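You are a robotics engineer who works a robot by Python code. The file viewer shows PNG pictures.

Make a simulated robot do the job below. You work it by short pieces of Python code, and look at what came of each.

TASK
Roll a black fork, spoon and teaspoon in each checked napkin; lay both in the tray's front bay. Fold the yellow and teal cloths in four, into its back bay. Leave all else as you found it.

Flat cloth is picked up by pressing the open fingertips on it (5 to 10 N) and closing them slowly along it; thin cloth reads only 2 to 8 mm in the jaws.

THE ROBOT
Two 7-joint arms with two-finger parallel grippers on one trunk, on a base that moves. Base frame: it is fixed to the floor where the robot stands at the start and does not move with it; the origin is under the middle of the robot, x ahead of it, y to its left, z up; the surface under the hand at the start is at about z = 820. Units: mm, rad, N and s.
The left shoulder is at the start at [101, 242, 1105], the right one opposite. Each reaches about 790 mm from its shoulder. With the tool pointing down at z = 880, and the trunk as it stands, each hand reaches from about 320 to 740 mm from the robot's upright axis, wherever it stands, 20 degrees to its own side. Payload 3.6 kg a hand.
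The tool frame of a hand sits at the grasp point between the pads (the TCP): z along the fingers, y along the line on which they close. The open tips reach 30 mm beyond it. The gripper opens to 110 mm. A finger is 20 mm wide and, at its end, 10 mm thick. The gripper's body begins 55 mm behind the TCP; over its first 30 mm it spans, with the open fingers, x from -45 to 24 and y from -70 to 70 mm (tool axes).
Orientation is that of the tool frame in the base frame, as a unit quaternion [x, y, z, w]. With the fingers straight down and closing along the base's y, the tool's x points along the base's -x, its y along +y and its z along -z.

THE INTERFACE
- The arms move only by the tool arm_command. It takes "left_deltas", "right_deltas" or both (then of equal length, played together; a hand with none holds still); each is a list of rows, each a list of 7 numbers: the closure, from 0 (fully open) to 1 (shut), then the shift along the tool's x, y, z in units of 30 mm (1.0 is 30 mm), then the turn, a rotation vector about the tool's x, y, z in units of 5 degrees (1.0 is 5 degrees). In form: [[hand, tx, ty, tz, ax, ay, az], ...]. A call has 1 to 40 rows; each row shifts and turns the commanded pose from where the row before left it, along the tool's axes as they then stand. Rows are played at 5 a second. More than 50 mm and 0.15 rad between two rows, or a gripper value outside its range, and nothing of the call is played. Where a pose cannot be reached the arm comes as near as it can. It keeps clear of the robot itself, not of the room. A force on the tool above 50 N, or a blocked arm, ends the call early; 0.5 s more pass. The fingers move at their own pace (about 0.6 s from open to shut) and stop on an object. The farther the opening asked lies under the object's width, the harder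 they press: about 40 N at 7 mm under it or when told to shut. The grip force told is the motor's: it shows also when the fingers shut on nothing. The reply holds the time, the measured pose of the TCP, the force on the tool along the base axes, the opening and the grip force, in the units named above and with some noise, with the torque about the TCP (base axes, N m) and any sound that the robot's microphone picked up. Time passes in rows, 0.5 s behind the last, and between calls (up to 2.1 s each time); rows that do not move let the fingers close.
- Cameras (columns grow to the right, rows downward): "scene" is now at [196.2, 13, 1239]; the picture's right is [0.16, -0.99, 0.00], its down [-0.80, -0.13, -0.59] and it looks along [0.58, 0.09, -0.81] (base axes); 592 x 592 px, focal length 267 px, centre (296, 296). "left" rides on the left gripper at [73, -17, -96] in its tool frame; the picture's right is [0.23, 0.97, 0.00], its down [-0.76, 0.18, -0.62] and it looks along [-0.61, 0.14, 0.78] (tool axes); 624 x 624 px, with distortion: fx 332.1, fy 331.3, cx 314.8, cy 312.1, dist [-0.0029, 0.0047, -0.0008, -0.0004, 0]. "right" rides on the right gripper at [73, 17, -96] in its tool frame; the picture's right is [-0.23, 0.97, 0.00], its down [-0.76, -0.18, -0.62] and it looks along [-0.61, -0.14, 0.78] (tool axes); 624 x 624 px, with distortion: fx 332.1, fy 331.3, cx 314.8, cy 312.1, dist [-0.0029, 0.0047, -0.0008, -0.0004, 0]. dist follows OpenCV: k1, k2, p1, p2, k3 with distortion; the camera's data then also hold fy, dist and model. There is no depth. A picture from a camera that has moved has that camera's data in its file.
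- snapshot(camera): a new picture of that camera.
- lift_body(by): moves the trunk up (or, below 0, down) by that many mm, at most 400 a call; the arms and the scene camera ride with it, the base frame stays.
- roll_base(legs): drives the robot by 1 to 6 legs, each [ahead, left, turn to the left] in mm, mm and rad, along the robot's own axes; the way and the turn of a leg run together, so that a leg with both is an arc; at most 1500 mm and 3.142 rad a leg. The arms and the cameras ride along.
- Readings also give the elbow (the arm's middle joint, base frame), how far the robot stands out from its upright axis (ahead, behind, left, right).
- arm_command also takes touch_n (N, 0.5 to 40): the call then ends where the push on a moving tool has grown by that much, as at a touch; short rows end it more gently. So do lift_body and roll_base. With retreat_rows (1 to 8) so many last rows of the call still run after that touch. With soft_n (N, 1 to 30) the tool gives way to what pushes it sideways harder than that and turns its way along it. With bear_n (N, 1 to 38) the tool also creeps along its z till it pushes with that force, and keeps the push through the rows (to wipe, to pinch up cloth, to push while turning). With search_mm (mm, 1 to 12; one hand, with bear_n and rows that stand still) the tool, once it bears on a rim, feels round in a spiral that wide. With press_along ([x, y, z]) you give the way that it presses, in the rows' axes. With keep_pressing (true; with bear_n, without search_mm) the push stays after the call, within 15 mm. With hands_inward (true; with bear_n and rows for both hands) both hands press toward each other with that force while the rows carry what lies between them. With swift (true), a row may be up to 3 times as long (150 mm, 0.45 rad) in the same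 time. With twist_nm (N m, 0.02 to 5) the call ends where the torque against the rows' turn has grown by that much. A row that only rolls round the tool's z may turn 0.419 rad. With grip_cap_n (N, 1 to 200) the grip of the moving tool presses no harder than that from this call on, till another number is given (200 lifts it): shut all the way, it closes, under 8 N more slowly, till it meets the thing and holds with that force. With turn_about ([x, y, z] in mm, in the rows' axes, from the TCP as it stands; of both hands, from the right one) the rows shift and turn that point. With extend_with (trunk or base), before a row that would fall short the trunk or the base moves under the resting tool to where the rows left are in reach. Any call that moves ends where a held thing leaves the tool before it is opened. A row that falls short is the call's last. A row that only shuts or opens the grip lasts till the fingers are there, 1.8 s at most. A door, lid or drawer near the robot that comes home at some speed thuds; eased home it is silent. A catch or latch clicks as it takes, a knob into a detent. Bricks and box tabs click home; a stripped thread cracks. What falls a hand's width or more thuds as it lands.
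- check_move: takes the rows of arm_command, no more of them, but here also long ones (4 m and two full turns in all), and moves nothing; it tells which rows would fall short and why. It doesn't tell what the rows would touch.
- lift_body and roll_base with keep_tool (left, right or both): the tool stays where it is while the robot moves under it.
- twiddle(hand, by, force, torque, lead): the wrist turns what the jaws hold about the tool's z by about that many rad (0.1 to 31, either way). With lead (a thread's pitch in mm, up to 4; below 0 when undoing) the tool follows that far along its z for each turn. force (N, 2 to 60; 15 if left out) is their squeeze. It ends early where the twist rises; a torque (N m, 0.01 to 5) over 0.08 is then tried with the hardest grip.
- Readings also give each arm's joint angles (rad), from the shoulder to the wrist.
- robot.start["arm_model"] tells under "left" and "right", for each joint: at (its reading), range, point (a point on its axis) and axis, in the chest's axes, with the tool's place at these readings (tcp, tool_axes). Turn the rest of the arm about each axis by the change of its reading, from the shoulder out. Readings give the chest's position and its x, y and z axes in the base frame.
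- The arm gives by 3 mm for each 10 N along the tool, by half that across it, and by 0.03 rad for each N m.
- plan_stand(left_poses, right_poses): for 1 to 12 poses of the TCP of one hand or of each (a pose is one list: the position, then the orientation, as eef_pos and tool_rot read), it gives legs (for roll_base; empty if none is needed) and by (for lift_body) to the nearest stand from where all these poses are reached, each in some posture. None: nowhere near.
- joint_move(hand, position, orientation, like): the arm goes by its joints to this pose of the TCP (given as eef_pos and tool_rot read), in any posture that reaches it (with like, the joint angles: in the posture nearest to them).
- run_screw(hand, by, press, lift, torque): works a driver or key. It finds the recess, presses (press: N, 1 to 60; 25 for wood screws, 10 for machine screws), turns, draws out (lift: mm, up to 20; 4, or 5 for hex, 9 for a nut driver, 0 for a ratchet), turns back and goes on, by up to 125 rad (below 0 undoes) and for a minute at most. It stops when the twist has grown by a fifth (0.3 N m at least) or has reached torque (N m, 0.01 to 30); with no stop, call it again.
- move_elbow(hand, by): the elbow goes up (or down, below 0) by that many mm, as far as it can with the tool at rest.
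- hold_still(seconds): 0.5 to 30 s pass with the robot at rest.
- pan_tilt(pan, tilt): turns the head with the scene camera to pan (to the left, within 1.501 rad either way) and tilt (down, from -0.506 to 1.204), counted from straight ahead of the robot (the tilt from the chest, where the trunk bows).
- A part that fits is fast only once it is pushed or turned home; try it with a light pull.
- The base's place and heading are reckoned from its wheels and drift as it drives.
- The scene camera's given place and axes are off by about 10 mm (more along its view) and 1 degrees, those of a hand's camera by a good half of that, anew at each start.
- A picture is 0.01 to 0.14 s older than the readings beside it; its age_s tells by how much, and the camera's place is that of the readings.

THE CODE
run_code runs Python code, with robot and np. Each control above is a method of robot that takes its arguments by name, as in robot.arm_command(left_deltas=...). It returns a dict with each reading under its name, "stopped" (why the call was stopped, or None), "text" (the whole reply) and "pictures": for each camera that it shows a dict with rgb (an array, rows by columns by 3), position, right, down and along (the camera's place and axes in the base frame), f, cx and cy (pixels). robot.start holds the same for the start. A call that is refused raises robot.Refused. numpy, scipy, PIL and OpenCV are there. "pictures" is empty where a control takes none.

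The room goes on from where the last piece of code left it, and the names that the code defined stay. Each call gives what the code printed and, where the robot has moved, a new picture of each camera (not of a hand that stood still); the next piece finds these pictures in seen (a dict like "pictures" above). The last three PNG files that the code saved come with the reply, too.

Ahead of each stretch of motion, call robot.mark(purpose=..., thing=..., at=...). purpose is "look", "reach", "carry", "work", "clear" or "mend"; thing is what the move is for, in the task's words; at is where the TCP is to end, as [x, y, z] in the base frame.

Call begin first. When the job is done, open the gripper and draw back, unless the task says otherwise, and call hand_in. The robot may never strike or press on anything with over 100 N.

Request:
begin()

```text
The code runs in /workdir/runs/start0.
t: 0.0
left_eef_pos: [495.2, 278.7, 1045.4]
left_tool_rot: [-0.001, 1.0, 0.0, -0.001]
left_contact_force: [0.0, 0.0, 0.0]
left_ft_torque: [0.0, 0.0, 0.0]
left_finger_gap: 109.9
left_grip_force: 0.0
left_joint angles: [2.086, 0.948, -1.527, 1.81, 2.618, -2.258, 1.709]
left_elbow: [297.8, 477.9, 1165.2]
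right_eef_pos: [463.8, -111.1, 994.5]
right_tool_rot: [-0.003, 1.0, 0.001, 0.0]
right_contact_force: [0.0, 0.0, 0.0]
right_ft_torque: [0.0, 0.0, 0.0]
right_finger_gap: 109.9
right_grip_force: 0.1
right_joint angles: [2.244, 0.543, -1.847, 1.916, -1.74, 1.696, -2.37]
right_elbow: [358.0, -378.9, 1220.0]
trunk travel left (down, up): [-223.0, 540.0]
robot x, y, heading: [-1.2, 3.4, -0.001]
stands out: [550.0, 270.0, 540.0, 450.0]
chest position: [81.5, -0.0, 1109.5]
chest axes: [[0.9741, 0.0, -0.2259], [0.0, 1.0, -0.0001], [0.2259, 0.0001, 0.9741]]
head pan, tilt: [0.159, 0.944]
at 0 s; pictures: scene, right, left
```

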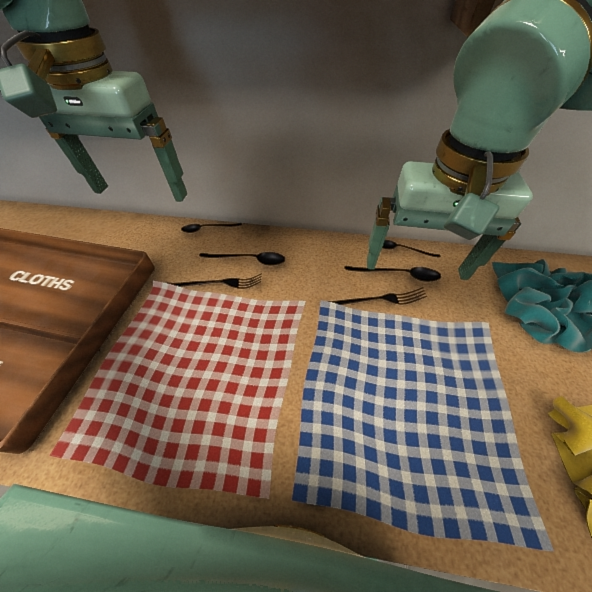

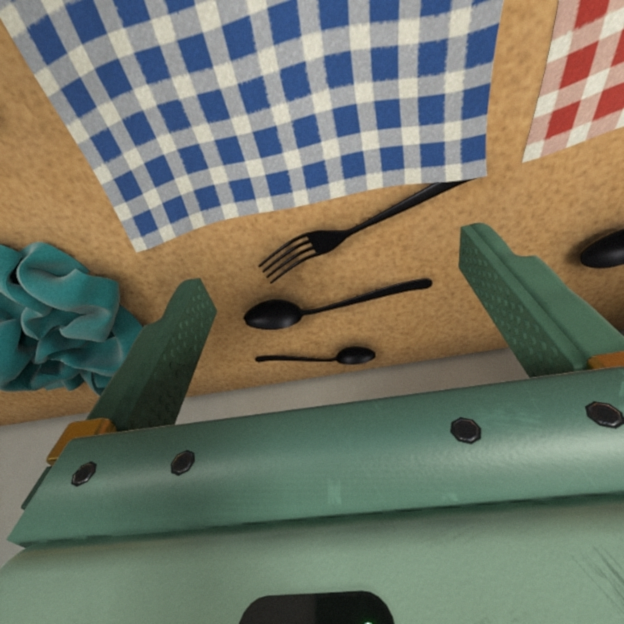

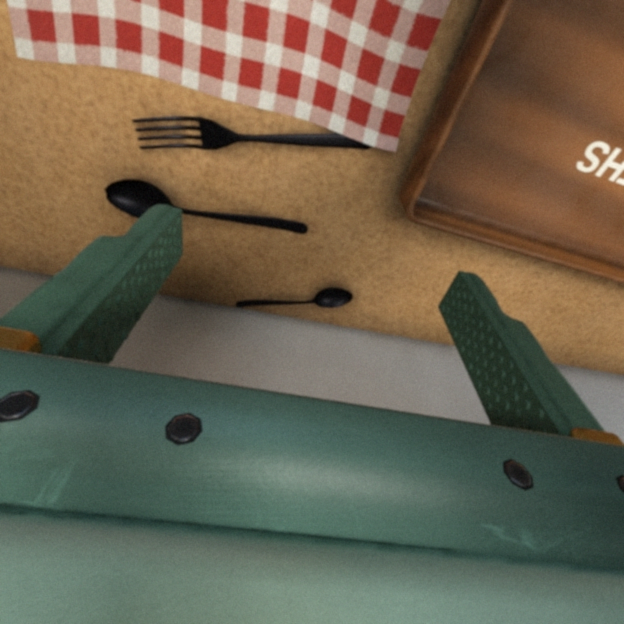

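```python
import numpy as np, cv2, json
from PIL import Image
from scipy.spatial.transform import Rotation as R
print(robot.start.keys())
for k,v in robot.start.items():
    if k not in ('pictures','text','arm_model'): print(k,v)
print(robot.start['arm_model'])
for c,p in robot.start['pictures'].items():
    print(c,{k:v for k,v in p.items() if k!='rgb'})
print([m for m in dir(robot) if not m.startswith('_')])
def up(p,box,s=3,name='z.png',grid=0):
    x0,y0,x1,y1=box
    im=cv2.resize(np.ascontiguousarray(p['rgb'][y0:y1,x0:x1]),None,fx=s,fy=s,interpolation=cv2.INTER_CUBIC)
    Image.fromarray(im).save(name)
P0=robot.start['pictures']
up(P0['scene'],(0,0,592,592),2,'a.png')
```

```text
dict_keys(['stopped', 'text', 't', 'left_eef_pos', 'left_tool_rot', 'left_contact_force', 'left_ft_torque', 'left_finger_gap', 'left_grip_force', 'left_joint angles', 'left_elbow', 'right_eef_pos', 'right_tool_rot', 'right_contact_force', 'right_ft_torque', 'right_finger_gap', 'right_grip_force', 'right_joint angles', 'right_elbow', 'trunk travel left (down, up)', 'robot x, y, heading', 'stands out', 'chest position', 'chest axes', 'head pan, tilt', 'pictures', 'arm_model'])
stopped None
t 0.0
left_eef_pos [495.2, 278.7, 1045.4]
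left_tool_rot [-0.001, 1.0, 0.0, -0.001]
left_contact_force [0.0, 0.0, 0.0]
left_ft_torque [0.0, 0.0, 0.0]
left_finger_gap 109.9
left_grip_force 0.0
left_joint angles [2.086, 0.948, -1.527, 1.81, 2.618, -2.258, 1.709]
left_elbow [297.8, 477.9, 1165.2]
right_eef_pos [463.8, -111.1, 994.5]
right_tool_rot [-0.003, 1.0, 0.001, 0.0]
right_contact_force [0.0, 0.0, 0.0]
right_ft_torque [0.0, 0.0, 0.0]
right_finger_gap 109.9
right_grip_force 0.1
right_joint angles [2.244, 0.543, -1.847, 1.916, -1.74, 1.696, -2.37]
right_elbow [358.0, -378.9, 1220.0]
trunk travel left (down, up) [-223.0, 540.0]
robot x, y, heading [-1.2, 3.4, -0.001]
stands out [550.0, 270.0, 540.0, 450.0]
chest position [81.5, -0.0, 1109.5]
chest axes [[0.9741, 0.0, -0.2259], [0.0, 1.0, -0.0001], [0.2259, 0.0001, 0.9741]]
head pan, tilt [0.159, 0.944]
{'left': {'at': [2.08602, 0.94771, -1.52751, 1.81043, 2.61747, -2.25776, 1.7085], 'range': [[-1.15192, 2.96706], [-0.40143, 2.56563], [-2.56563, 2.56563], [0.03491, 2.51327], [-2.86234, 2.86234], [-2.86234, 2.86234], [-3.00197, 3.00197]], 'point': [[19.2, 173.6, 0.2], [19.2, 241.6, 0.2], [66.8, 317.6, 27.1], [197.6, 478.0, 102.8], [266.9, 427.0, 146.8], [373.5, 278.3, 216.7], [385.9, 278.3, 163.1]], 'axis': [[0.0, -1.0, -0.0001], [-0.4932, -0.0001, 0.8699], [-0.5077, -0.812, -0.2879], [0.5233, -0.0252, -0.8518], [-0.5443, 0.7592, -0.3569], [-0.9487, 0.1167, 0.2938], [-0.2256, -0.0007, 0.9742]], 'slides': [False, False, False, False, False, False, False], 'tcp': [416.3, 278.4, 31.6], 'tool_axes': [[-0.9742, -0.002, -0.2256], [-0.0021, 1.0, 0.0002], [0.2256, 0.0007, -0.9742]]}, 'right': {'at': [2.24467, 0.54315, -1.84726, 1.91637, -1.7394, 1.69594, -2.36981], 'range': [[-1.15192, 2.96706], [-0.40143, 2.56563], [-2.56563, 2.56563], [0.03491, 2.51327], [-2.86234, 2.86234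], [-2.86234, 2.86234], [-3.00197, 3.00197]], 'point': [[19.3, -173.8, 0.1], [19.3, -241.8, 0.1], [81.8, -290.2, 50.2], [244.2, -379.1, 169.8], [295.6, -297.6, 177.1], [354.2, -111.5, 159.6], [366.7, -111.4, 106.1]], 'axis': [[0.0, -1.0, -0.0001], [0.6245, 0.0001, -0.781], [0.6686, -0.5169, 0.5346], [-0.4906, 0.2336, 0.8395], [0.2993, 0.9499, -0.0894], [-0.4776, 0.6183, -0.6242], [0.2273, 0.0015, -0.9738]], 'slides': [False, False, False, False, False, False, False], 'tcp': [397.4, -111.2, -25.4], 'tool_axes': [[-0.9738, -0.0051, -0.2274], [-0.0053, 1.0, 0.0003], [0.2273, 0.0015, -0.9738]]}}
scene {'position': array([ 196.2,   13. , 1239. ]), 'right': array([ 0.1576, -0.9875,  0.    ]), 'down': array([-0.8005, -0.1278, -0.5855]), 'along': array([ 0.5782,  0.0923, -0.8107]), 'f': 267.4, 'cx': 296.0, 'cy': 296.0, 'age_s': 0.016}
right {'position': array([ 390.5,  -95.3, 1091.2]), 'right': array([0.2229, 0.9749, 0.0028]), 'down': array([ 0.7614, -0.1759,  0.624 ]), 'along': array([ 0.6088, -0.137 , -0.7814]), 'f': 332.1, 'cx': 314.8, 'cy': 312.1, 'fy': 331.3, 'dist': array([-0.0029,  0.0047, -0.0008, -0.0004,  0.    ]), 'model': 'radial', 'age_s': 0.038}
left {'position': array([ 423.9,  261.8, 1141.7]), 'right': array([-0.2286,  0.9735,  0.0015]), 'down': array([0.7615, 0.1778, 0.6233]), 'along': array([ 0.6066,  0.1436, -0.782 ]), 'f': 332.1, 'cx': 314.8, 'cy': 312.1, 'fy': 331.3, 'dist': array([-0.0029,  0.0047, -0.0008, -0.0004,  0.    ]), 'model': 'radial', 'age_s': 0.029}
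['Refused', 'start']
at 0 s; pictures: a.png
```

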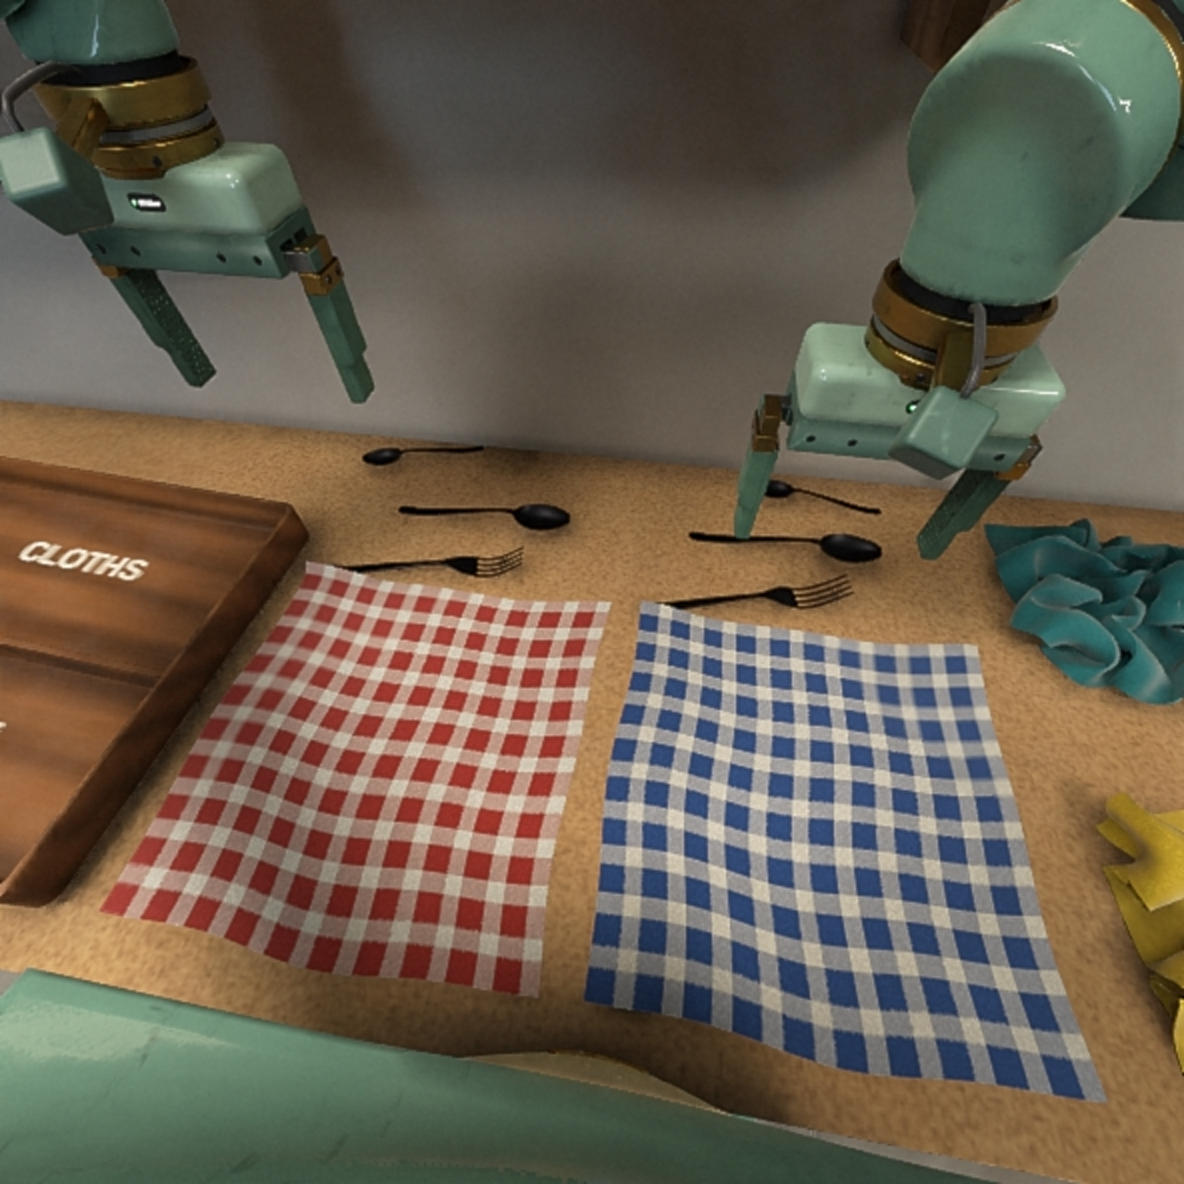

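```python
robot.mark(purpose="look",thing="tray",at=[495,279,1045])
r=robot.pan_tilt(pan=0.85,tilt=0.85)
PL=robot.snapshot(camera="scene")['pictures']['scene']
robot.mark(purpose="look",thing="yellow and teal cloths",at=[464,-111,995])
r=robot.pan_tilt(pan=-0.75,tilt=0.85)
PR=robot.snapshot(camera="scene")['pictures']['scene']
up(PL,(0,0,592,592),2,'a.png');up(PR,(0,0,592,592),2,'b.png')
print(r['text'])
```

```text
t: 3.5
left_eef_pos: [495.4, 278.7, 1045.1]
left_tool_rot: [-0.001, 1.0, 0.0, -0.001]
left_contact_force: [0.0, 0.1, -0.2]
left_ft_torque: [0.0, 0.01, -0.01]
left_finger_gap: 109.9
left_grip_force: 0.1
left_joint angles: [2.086, 0.948, -1.527, 1.81, 2.618, -2.258, 1.707]
left_elbow: [297.8, 477.9, 1165.2]
right_eef_pos: [464.1, -111.1, 994.3]
right_tool_rot: [-0.003, 1.0, 0.001, 0.0]
right_contact_force: [-0.1, -0.1, -0.1]
right_ft_torque: [0.01, -0.02, 0.0]
right_finger_gap: 109.9
right_grip_force: 0.1
right_joint angles: [2.244, 0.543, -1.848, 1.915, -1.738, 1.696, -2.37]
right_elbow: [358.0, -378.9, 1220.0]
trunk travel left (down, up): [-223.0, 540.0]
robot x, y, heading: [-1.2, 3.4, -0.001]
stands out: [550.0, 270.0, 540.0, 450.0]
chest position: [81.5, -0.0, 1109.5]
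chest axes: [[0.9741, 0.0, -0.2259], [0.0, 1.0, -0.0001], [0.2259, 0.0001, 0.9741]]
head pan, tilt: [-0.75, 0.85]
at 4 s; pictures: scene, a.png, b.png
```

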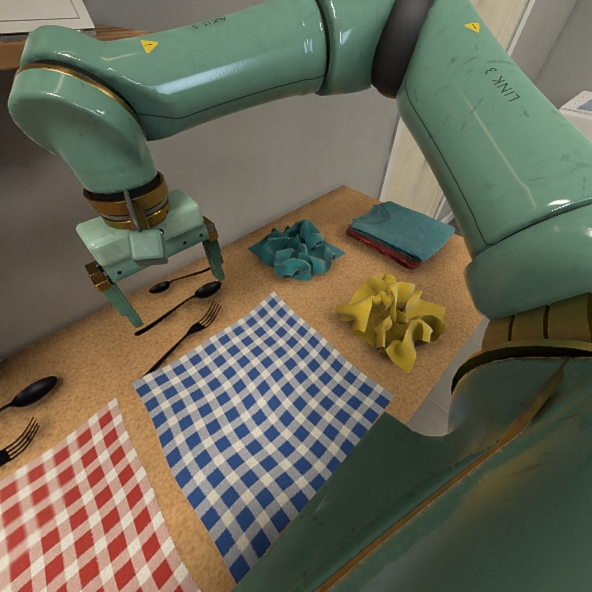

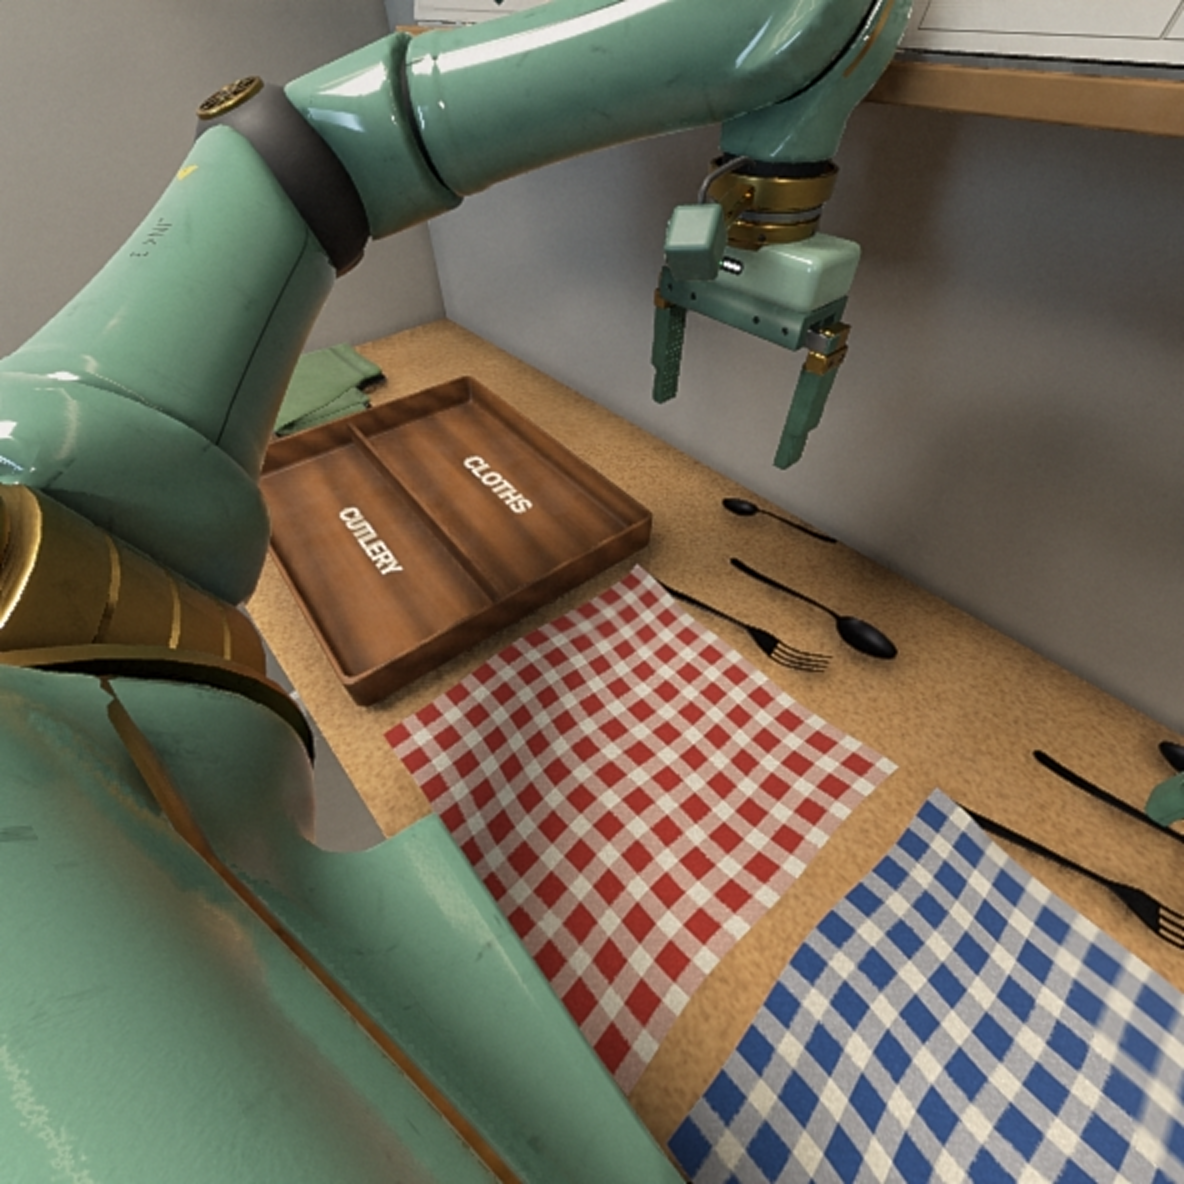

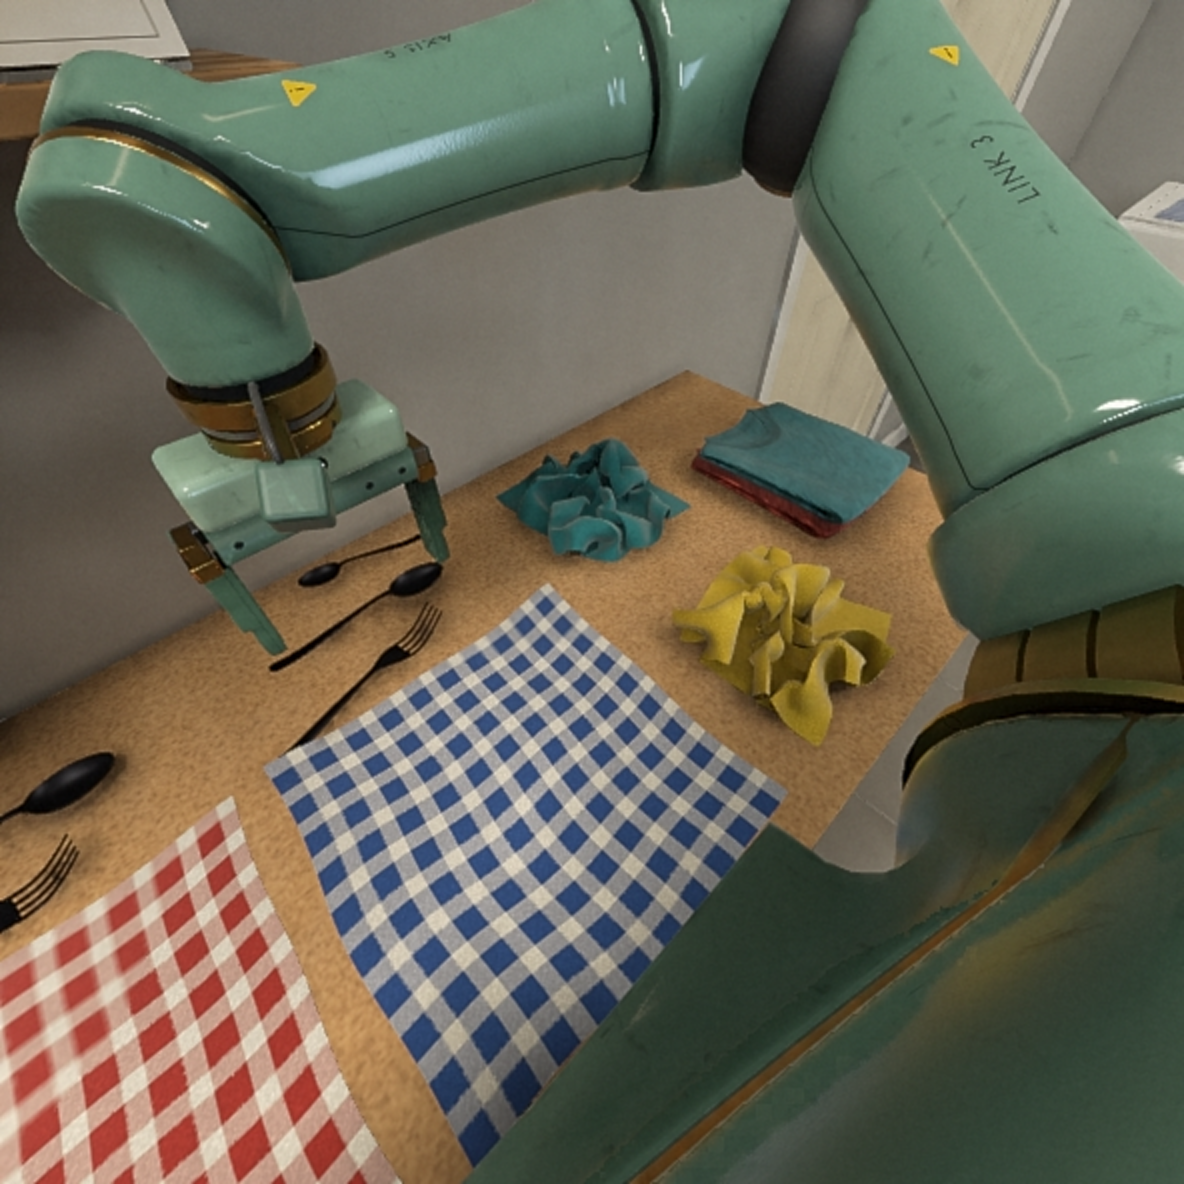

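```python
def ray(p,u,v):
    fy=p.get('fy',p['f'])
    if 'dist' in p:
        K=np.array([[p['f'],0,p['cx']],[0,fy,p['cy']],[0,0,1.]])
        xy=cv2.undistortPoints(np.array([[[u,v]]],float),K,np.array(p['dist'],float))[0,0]
    else: xy=((u-p['cx'])/p['f'],(v-p['cy'])/fy)
    d=np.array(p['along'])+xy[0]*np.array(p['right'])+xy[1]*np.array(p['down'])
    return np.array(p['position'],float),d/np.linalg.norm(d)
def onz(p,u,v,z=820):
    o,d=ray(p,u,v); return o+d*(z-o[2])/d[2]
def proj(p,X):
    X=np.asarray(X,float)-np.array(p['position'])
    a=X@np.array(p['along']); x=X@np.array(p['right'])/a; y=X@np.array(p['down'])/a
    if 'dist' in p:
        k1,k2,p1,p2,k3=p['dist']; r2=x*x+y*y; k=1+k1*r2+k2*r2*r2
        x,y=x*k+2*p1*x*y+p2*(r2+2*x*x), y*k+p1*(r2+2*y*y)+2*p2*x*y
    u=p['cx']+p['f']*x; v=p['cy']+p.get('fy',p['f'])*y
    u=np.where(a>1,u,-1e4)
    return np.stack([u,v],-1)
def tri(*obs):
    A=np.zeros((3,3));b=np.zeros(3);rs=[]
    for p,u,v in obs:
        o,d=ray(p,u,v);M=np.eye(3)-np.outer(d,d);A+=M;b+=M@o;rs.append((o,M))
    X=np.linalg.solve(A,b)
    return X.round(1),[round(float(np.linalg.norm(M@(X-o))),1) for o,M in rs]
def ortho(p,xr,yr,z=820,s=1.0,name=None,step=50,marks=()):
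    xs=np.arange(xr[1],xr[0],-1/s); ys=np.arange(yr[1],yr[0],-1/s)
    Y,X=np.meshgrid(ys,xs); uv=proj(p,np.stack([X,Y,np.full_like(X,z)],-1)).astype(np.float32)
    im=cv2.remap(np.ascontiguousarray(p['rgb']),uv[...,0],uv[...,1],cv2.INTER_CUBIC)
    if step:
        ov=im.copy()
        for x in range(int(np.ceil(xr[0]/step)*step),int(xr[1]),step):
            r=int((xr[1]-x)*s); cv2.line(ov,(0,r),(im.shape[1],r),(255,255,255),1)
        for y in range(int(np.ceil(yr[0]/step)*step),int(yr[1]),step):
            c=int((yr[1]-y)*s); cv2.line(ov,(c,0),(c,im.shape[0]),(255,255,255),1)
        im=cv2.addWeighted(ov,0.3,im,0.7,0)
        for x in range(int(np.ceil(xr[0]/step)*step),int(xr[1]),step):
            r=int((xr[1]-x)*s); cv2.putText(im,str(x),(2,r-2),0,0.4,(0,255,0),1)
        for y in range(int(np.ceil(yr[0]/step)*step),int(yr[1]),step):
            c=int((yr[1]-y)*s); cv2.putText(im,str(y),(c+2,12),0,0.4,(0,255,0),1)
    for m in marks:
        cv2.drawMarker(im,(int((yr[1]-m[1])*s),int((xr[1]-m[0])*s)),(255,0,255),cv2.MARKER_CROSS,12,1)
    if name: Image.fromarray(im).save(name)
    return im
ortho(P0['scene'],(150,800),(-500,500),820,1.4,'a.png')
ortho(PL,(150,800),(0,1000),820,1.4,'b.png')
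ortho(PR,(150,800),(-1000,0),820,1.4,'c.png')
S=P0['scene'];Lc=P0['left'];Rc=P0['right']
print(tri((S,305,301.5),(Lc,14,57),(Rc,524,162)))
print(tri((S,321,301),(Rc,486,176)))
print(tri((S,489,323),(Rc,137,252)))
print(tri((S,153.5,281),(Lc,397,152)))
```

```text
(array([485.4,  42.5, 824.5]), [3.1, 3.4, 6.3])
(array([492.1,  14. , 825. ]), [4.5, 4.5])
(array([ 507.2, -306.5,  794.9]), [3.2, 3.2])
(array([478.9, 346. , 828. ]), [3.2, 3.2])
at 4 s; pictures: a.png, b.png, c.png
```

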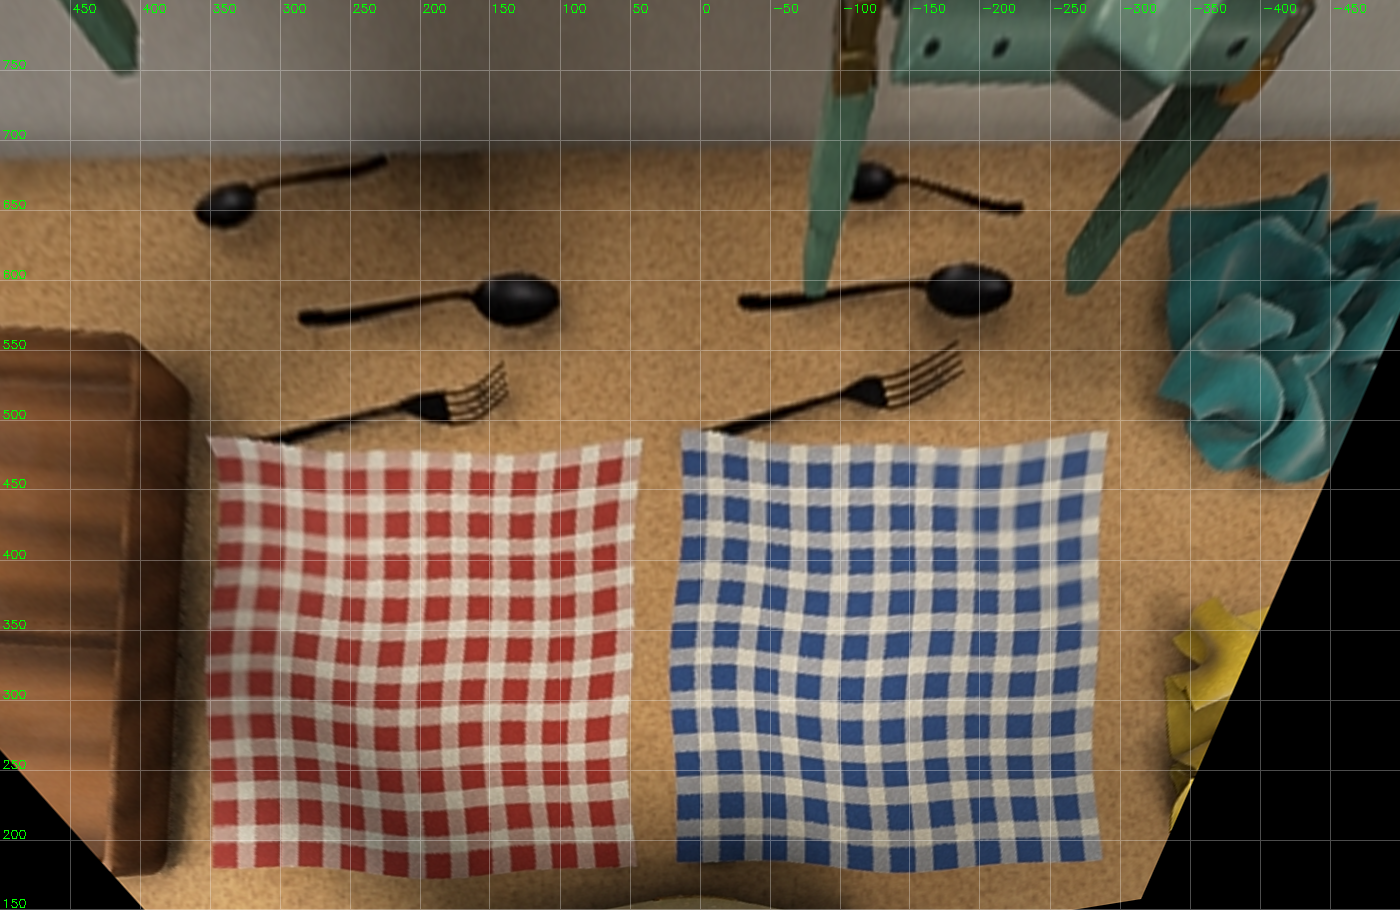

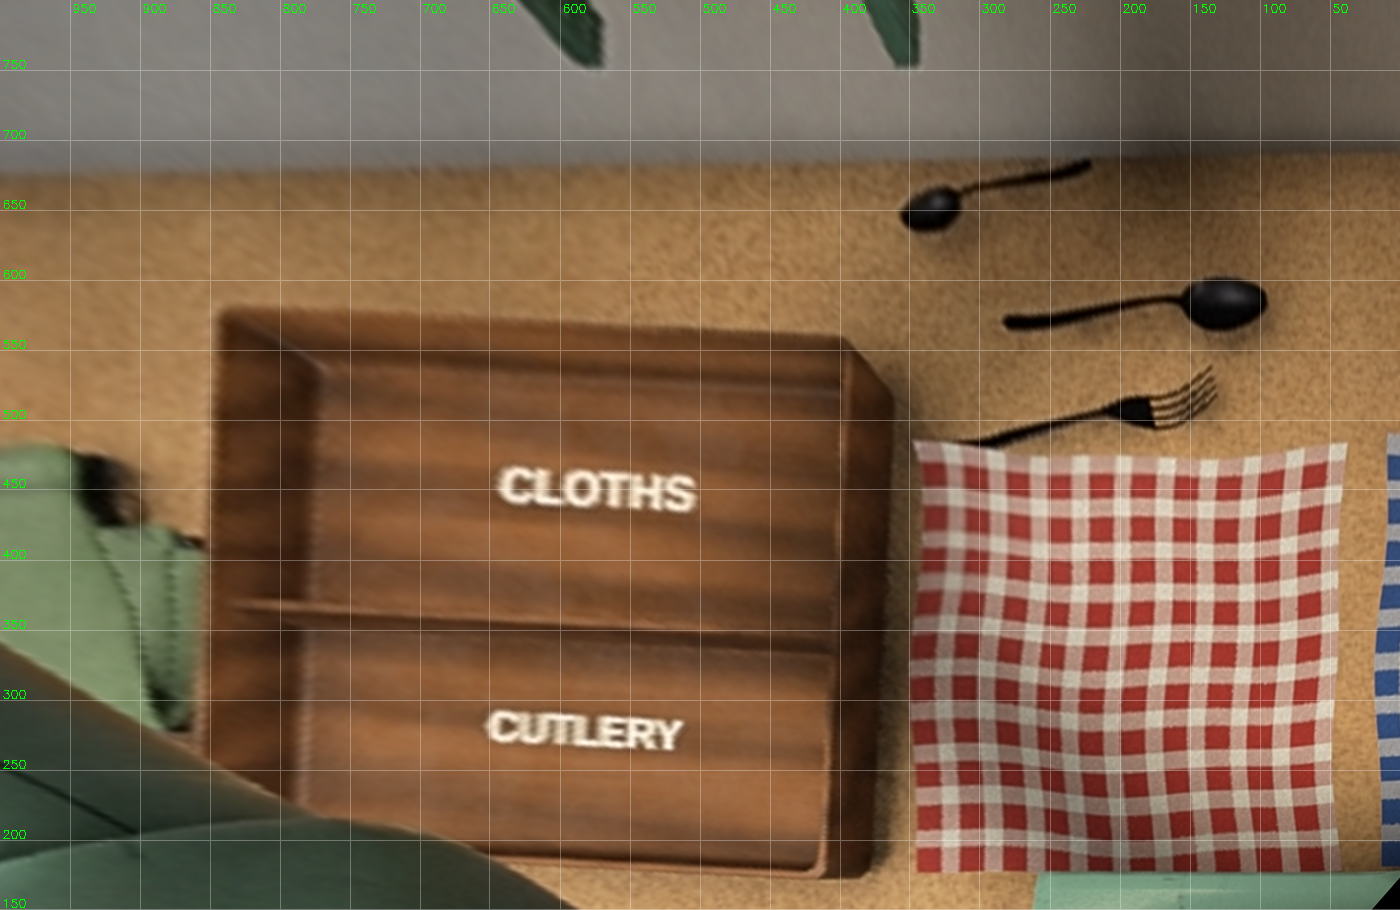

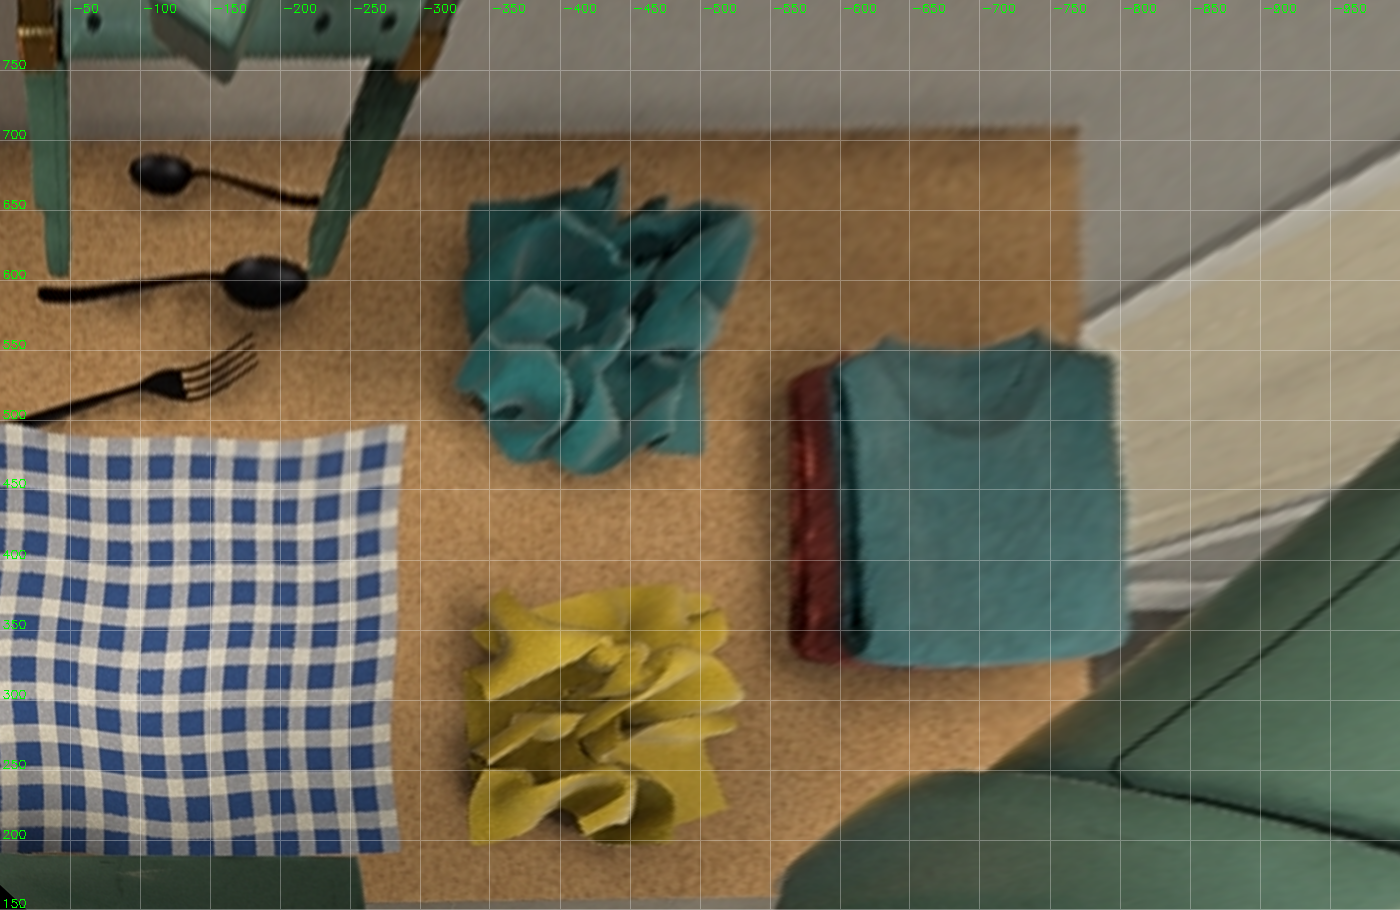

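```python
AM=robot.start['arm_model']
def fk_chest(h,q,links=False):
    m=AM[h]; Rm=np.eye(3); t=np.zeros(3); pts=[];ax=[]
    for i in range(7):
        a=np.array(m['axis'][i]);a=a/np.linalg.norm(a);p=np.array(m['point'][i])
        pts.append(Rm@p+t);ax.append(Rm@a)
        Ri=R.from_rotvec(a*(q[i]-m['at'][i])).as_matrix()
        t=t+Rm@(p-Ri@p); Rm=Rm@Ri
    P=Rm@np.array(m['tcp'])+t; O=Rm@np.array(m['tool_axes']).T
    return (P,O,np.array(pts),np.array(ax)) if links else (P,O)
def chest(r): return np.array(r['chest position']),np.array(r['chest axes']).T
c,C=chest(robot.start)
for h in('left','right'):
    P,O,pts,ax=fk_chest(h,robot.start[h+'_joint angles'],True)
    print(c+C@P,(C@O).round(2)); print((c+pts@C.T).round()); print((ax@C.T).round(2))
up(PL,(190,0,592,140),3,'a.png'); up(PR,(0,0,300,120),4,'b.png')
ia=ortho(Lc,(430,750),(0,500),820,2.0); ib=ortho(Rc,(430,750),(-400,100),820,2.0)
Image.fromarray(np.vstack([ia,ib])).save('c.png')
def onx(p,u,v,x):
    o,d=ray(p,u,v); return o+d*(x-o[0])/d[0]
for nm,p,u,v in [('shelf L end top',PL,199,15),('shelf front bottom',PL,592,68),('shelf front top',PL,592,42),('shelf R',PR,140,33),('bracket bottom',S,470,34),('wall corner',PL,222,160),('wall corner up',PL,195,10),('door',PR,381,200)]:
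    print(nm,[onx(p,u,v,x).round() for x in(550,600,695)])
```

```text
[ 494.18134716  278.49942983 1046.37839179] [[-1. -0. -0.]
 [-0.  1. -0.]
 [ 0. -0. -1.]]
[[ 100.  174. 1105.]
 [ 100.  242. 1105.]
 [ 153.  318. 1121.]
 [ 297.  478. 1165.]
 [ 375.  427. 1192.]
 [ 494.  279. 1236.]
 [ 494.  278. 1181.]]
[[-0.   -1.    0.  ]
 [-0.28 -0.    0.96]
 [-0.56 -0.81 -0.17]
 [ 0.32 -0.03 -0.95]
 [-0.61  0.76 -0.23]
 [-0.86  0.12  0.5 ]
 [ 0.    0.    1.  ]]
[ 462.99284111 -111.15359843  994.85759555] [[-1.   -0.01  0.  ]
 [-0.01  1.    0.  ]
 [-0.    0.   -1.  ]]
[[ 100. -174. 1105.]
 [ 100. -242. 1105.]
 [ 173. -290. 1140.]
 [ 358. -379. 1220.]
 [ 410. -298. 1215.]
 [ 463. -111. 1185.]
 [ 463. -111. 1130.]]
[[-0.   -1.    0.  ]
 [ 0.43  0.   -0.9 ]
 [ 0.77 -0.52  0.37]
 [-0.29  0.23  0.93]
 [ 0.27  0.95 -0.15]
 [-0.61  0.62 -0.5 ]
 [ 0.    0.   -1.  ]]
shelf L end top [array([ 550.,  800., 1214.]), array([ 600.,  897., 1210.]), array([ 695., 1082., 1202.])]
shelf front bottom [array([ 550.,  122., 1205.]), array([ 600.,  129., 1199.]), array([ 695.,  143., 1188.])]
shelf front top [array([ 550.,  132., 1220.]), array([ 600.,  141., 1216.]), array([ 695.,  157., 1209.])]
shelf R [array([ 550., -197., 1220.]), array([ 600., -216., 1216.]), array([ 695., -251., 1209.])]
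bracket bottom [array([ 550.,  -90., 1182.]), array([ 600., -104., 1174.]), array([ 695., -132., 1158.])]
wall corner [array([550., 827., 919.]), array([600., 928., 875.]), array([ 695., 1119.,  793.])]
wall corner up [array([ 550.,  813., 1221.]), array([ 600.,  912., 1218.]), array([ 695., 1101., 1211.])]
door [array([ 550., -753.,  835.]), array([ 600., -846.,  780.]), array([  695., -1024.,   674.])]
at 4 s; pictures: a.png, b.png, c.png
```

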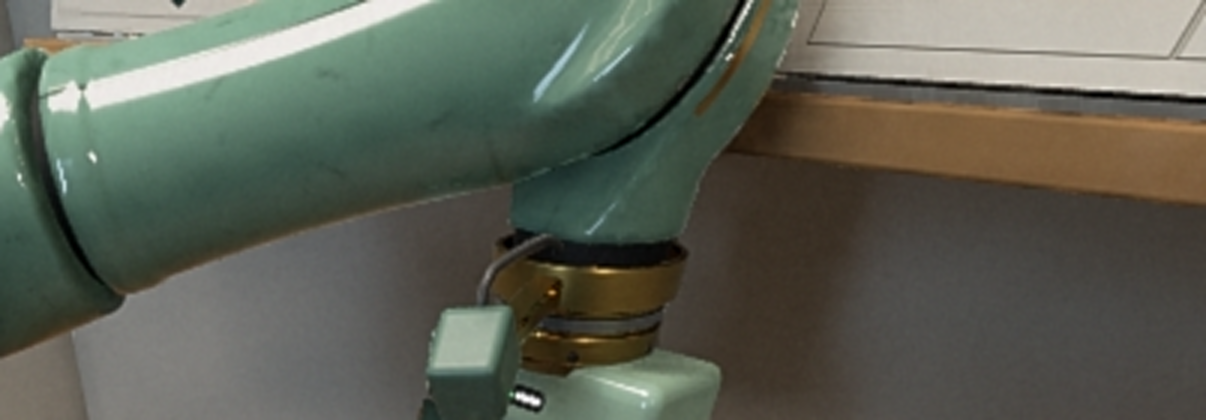

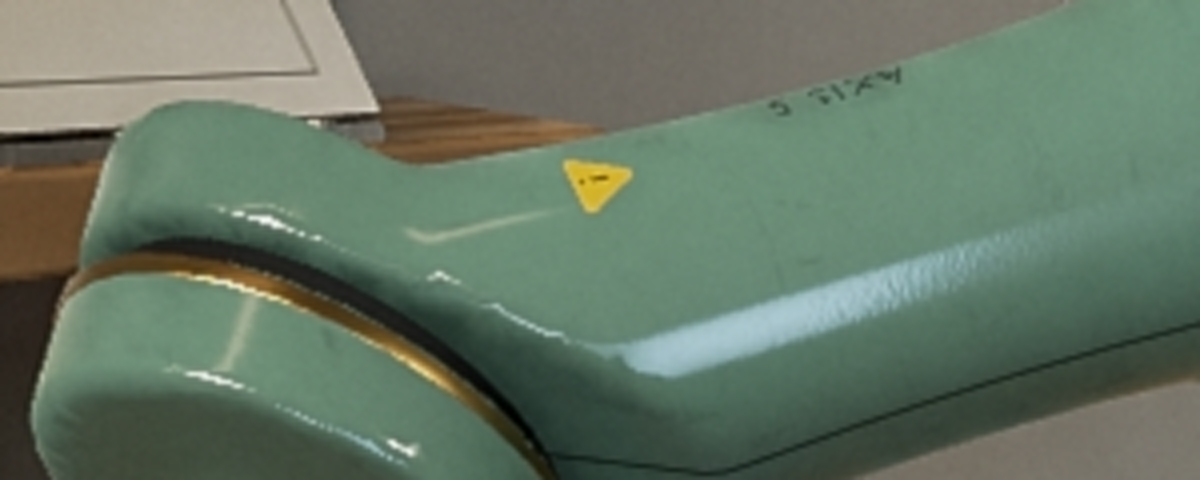

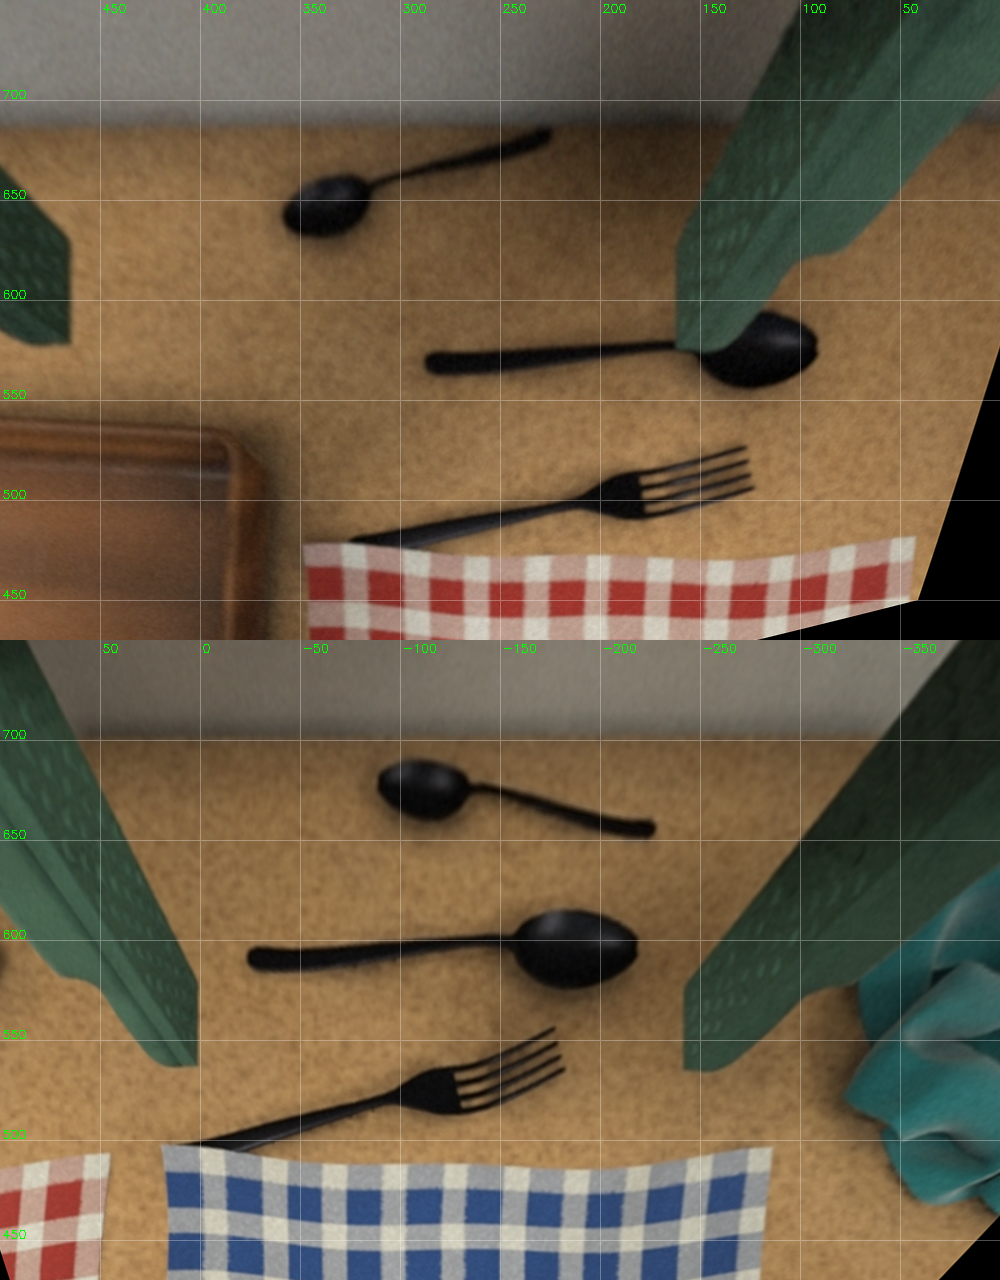

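```python
up(PR,(360,80,592,300),5,'a.png')
up(PL,(100,60,330,260),5,'b.png')
for u,v in[(443,222),(440,215),(450,218),(455,215)]: print(onz(PR,u,v,0).round())
print(PL['position'],PR['position'],S['position'])
g=np.clip((Rc['rgb'].astype(float)/255)**0.7*255,0,255).astype(np.uint8)
up({'rgb':g},(0,300,624,460),2,'c.png')
```

```text
[  749. -2237.     0.]
[  816. -2317.     0.]
[  737. -2335.     0.]
[  730. -2410.     0.]
[ 173.4   66.4 1247. ] [ 179.8  -59.9 1247. ] [ 196.2   13.  1239. ]
at 4 s; pictures: a.png, b.png, c.png
```

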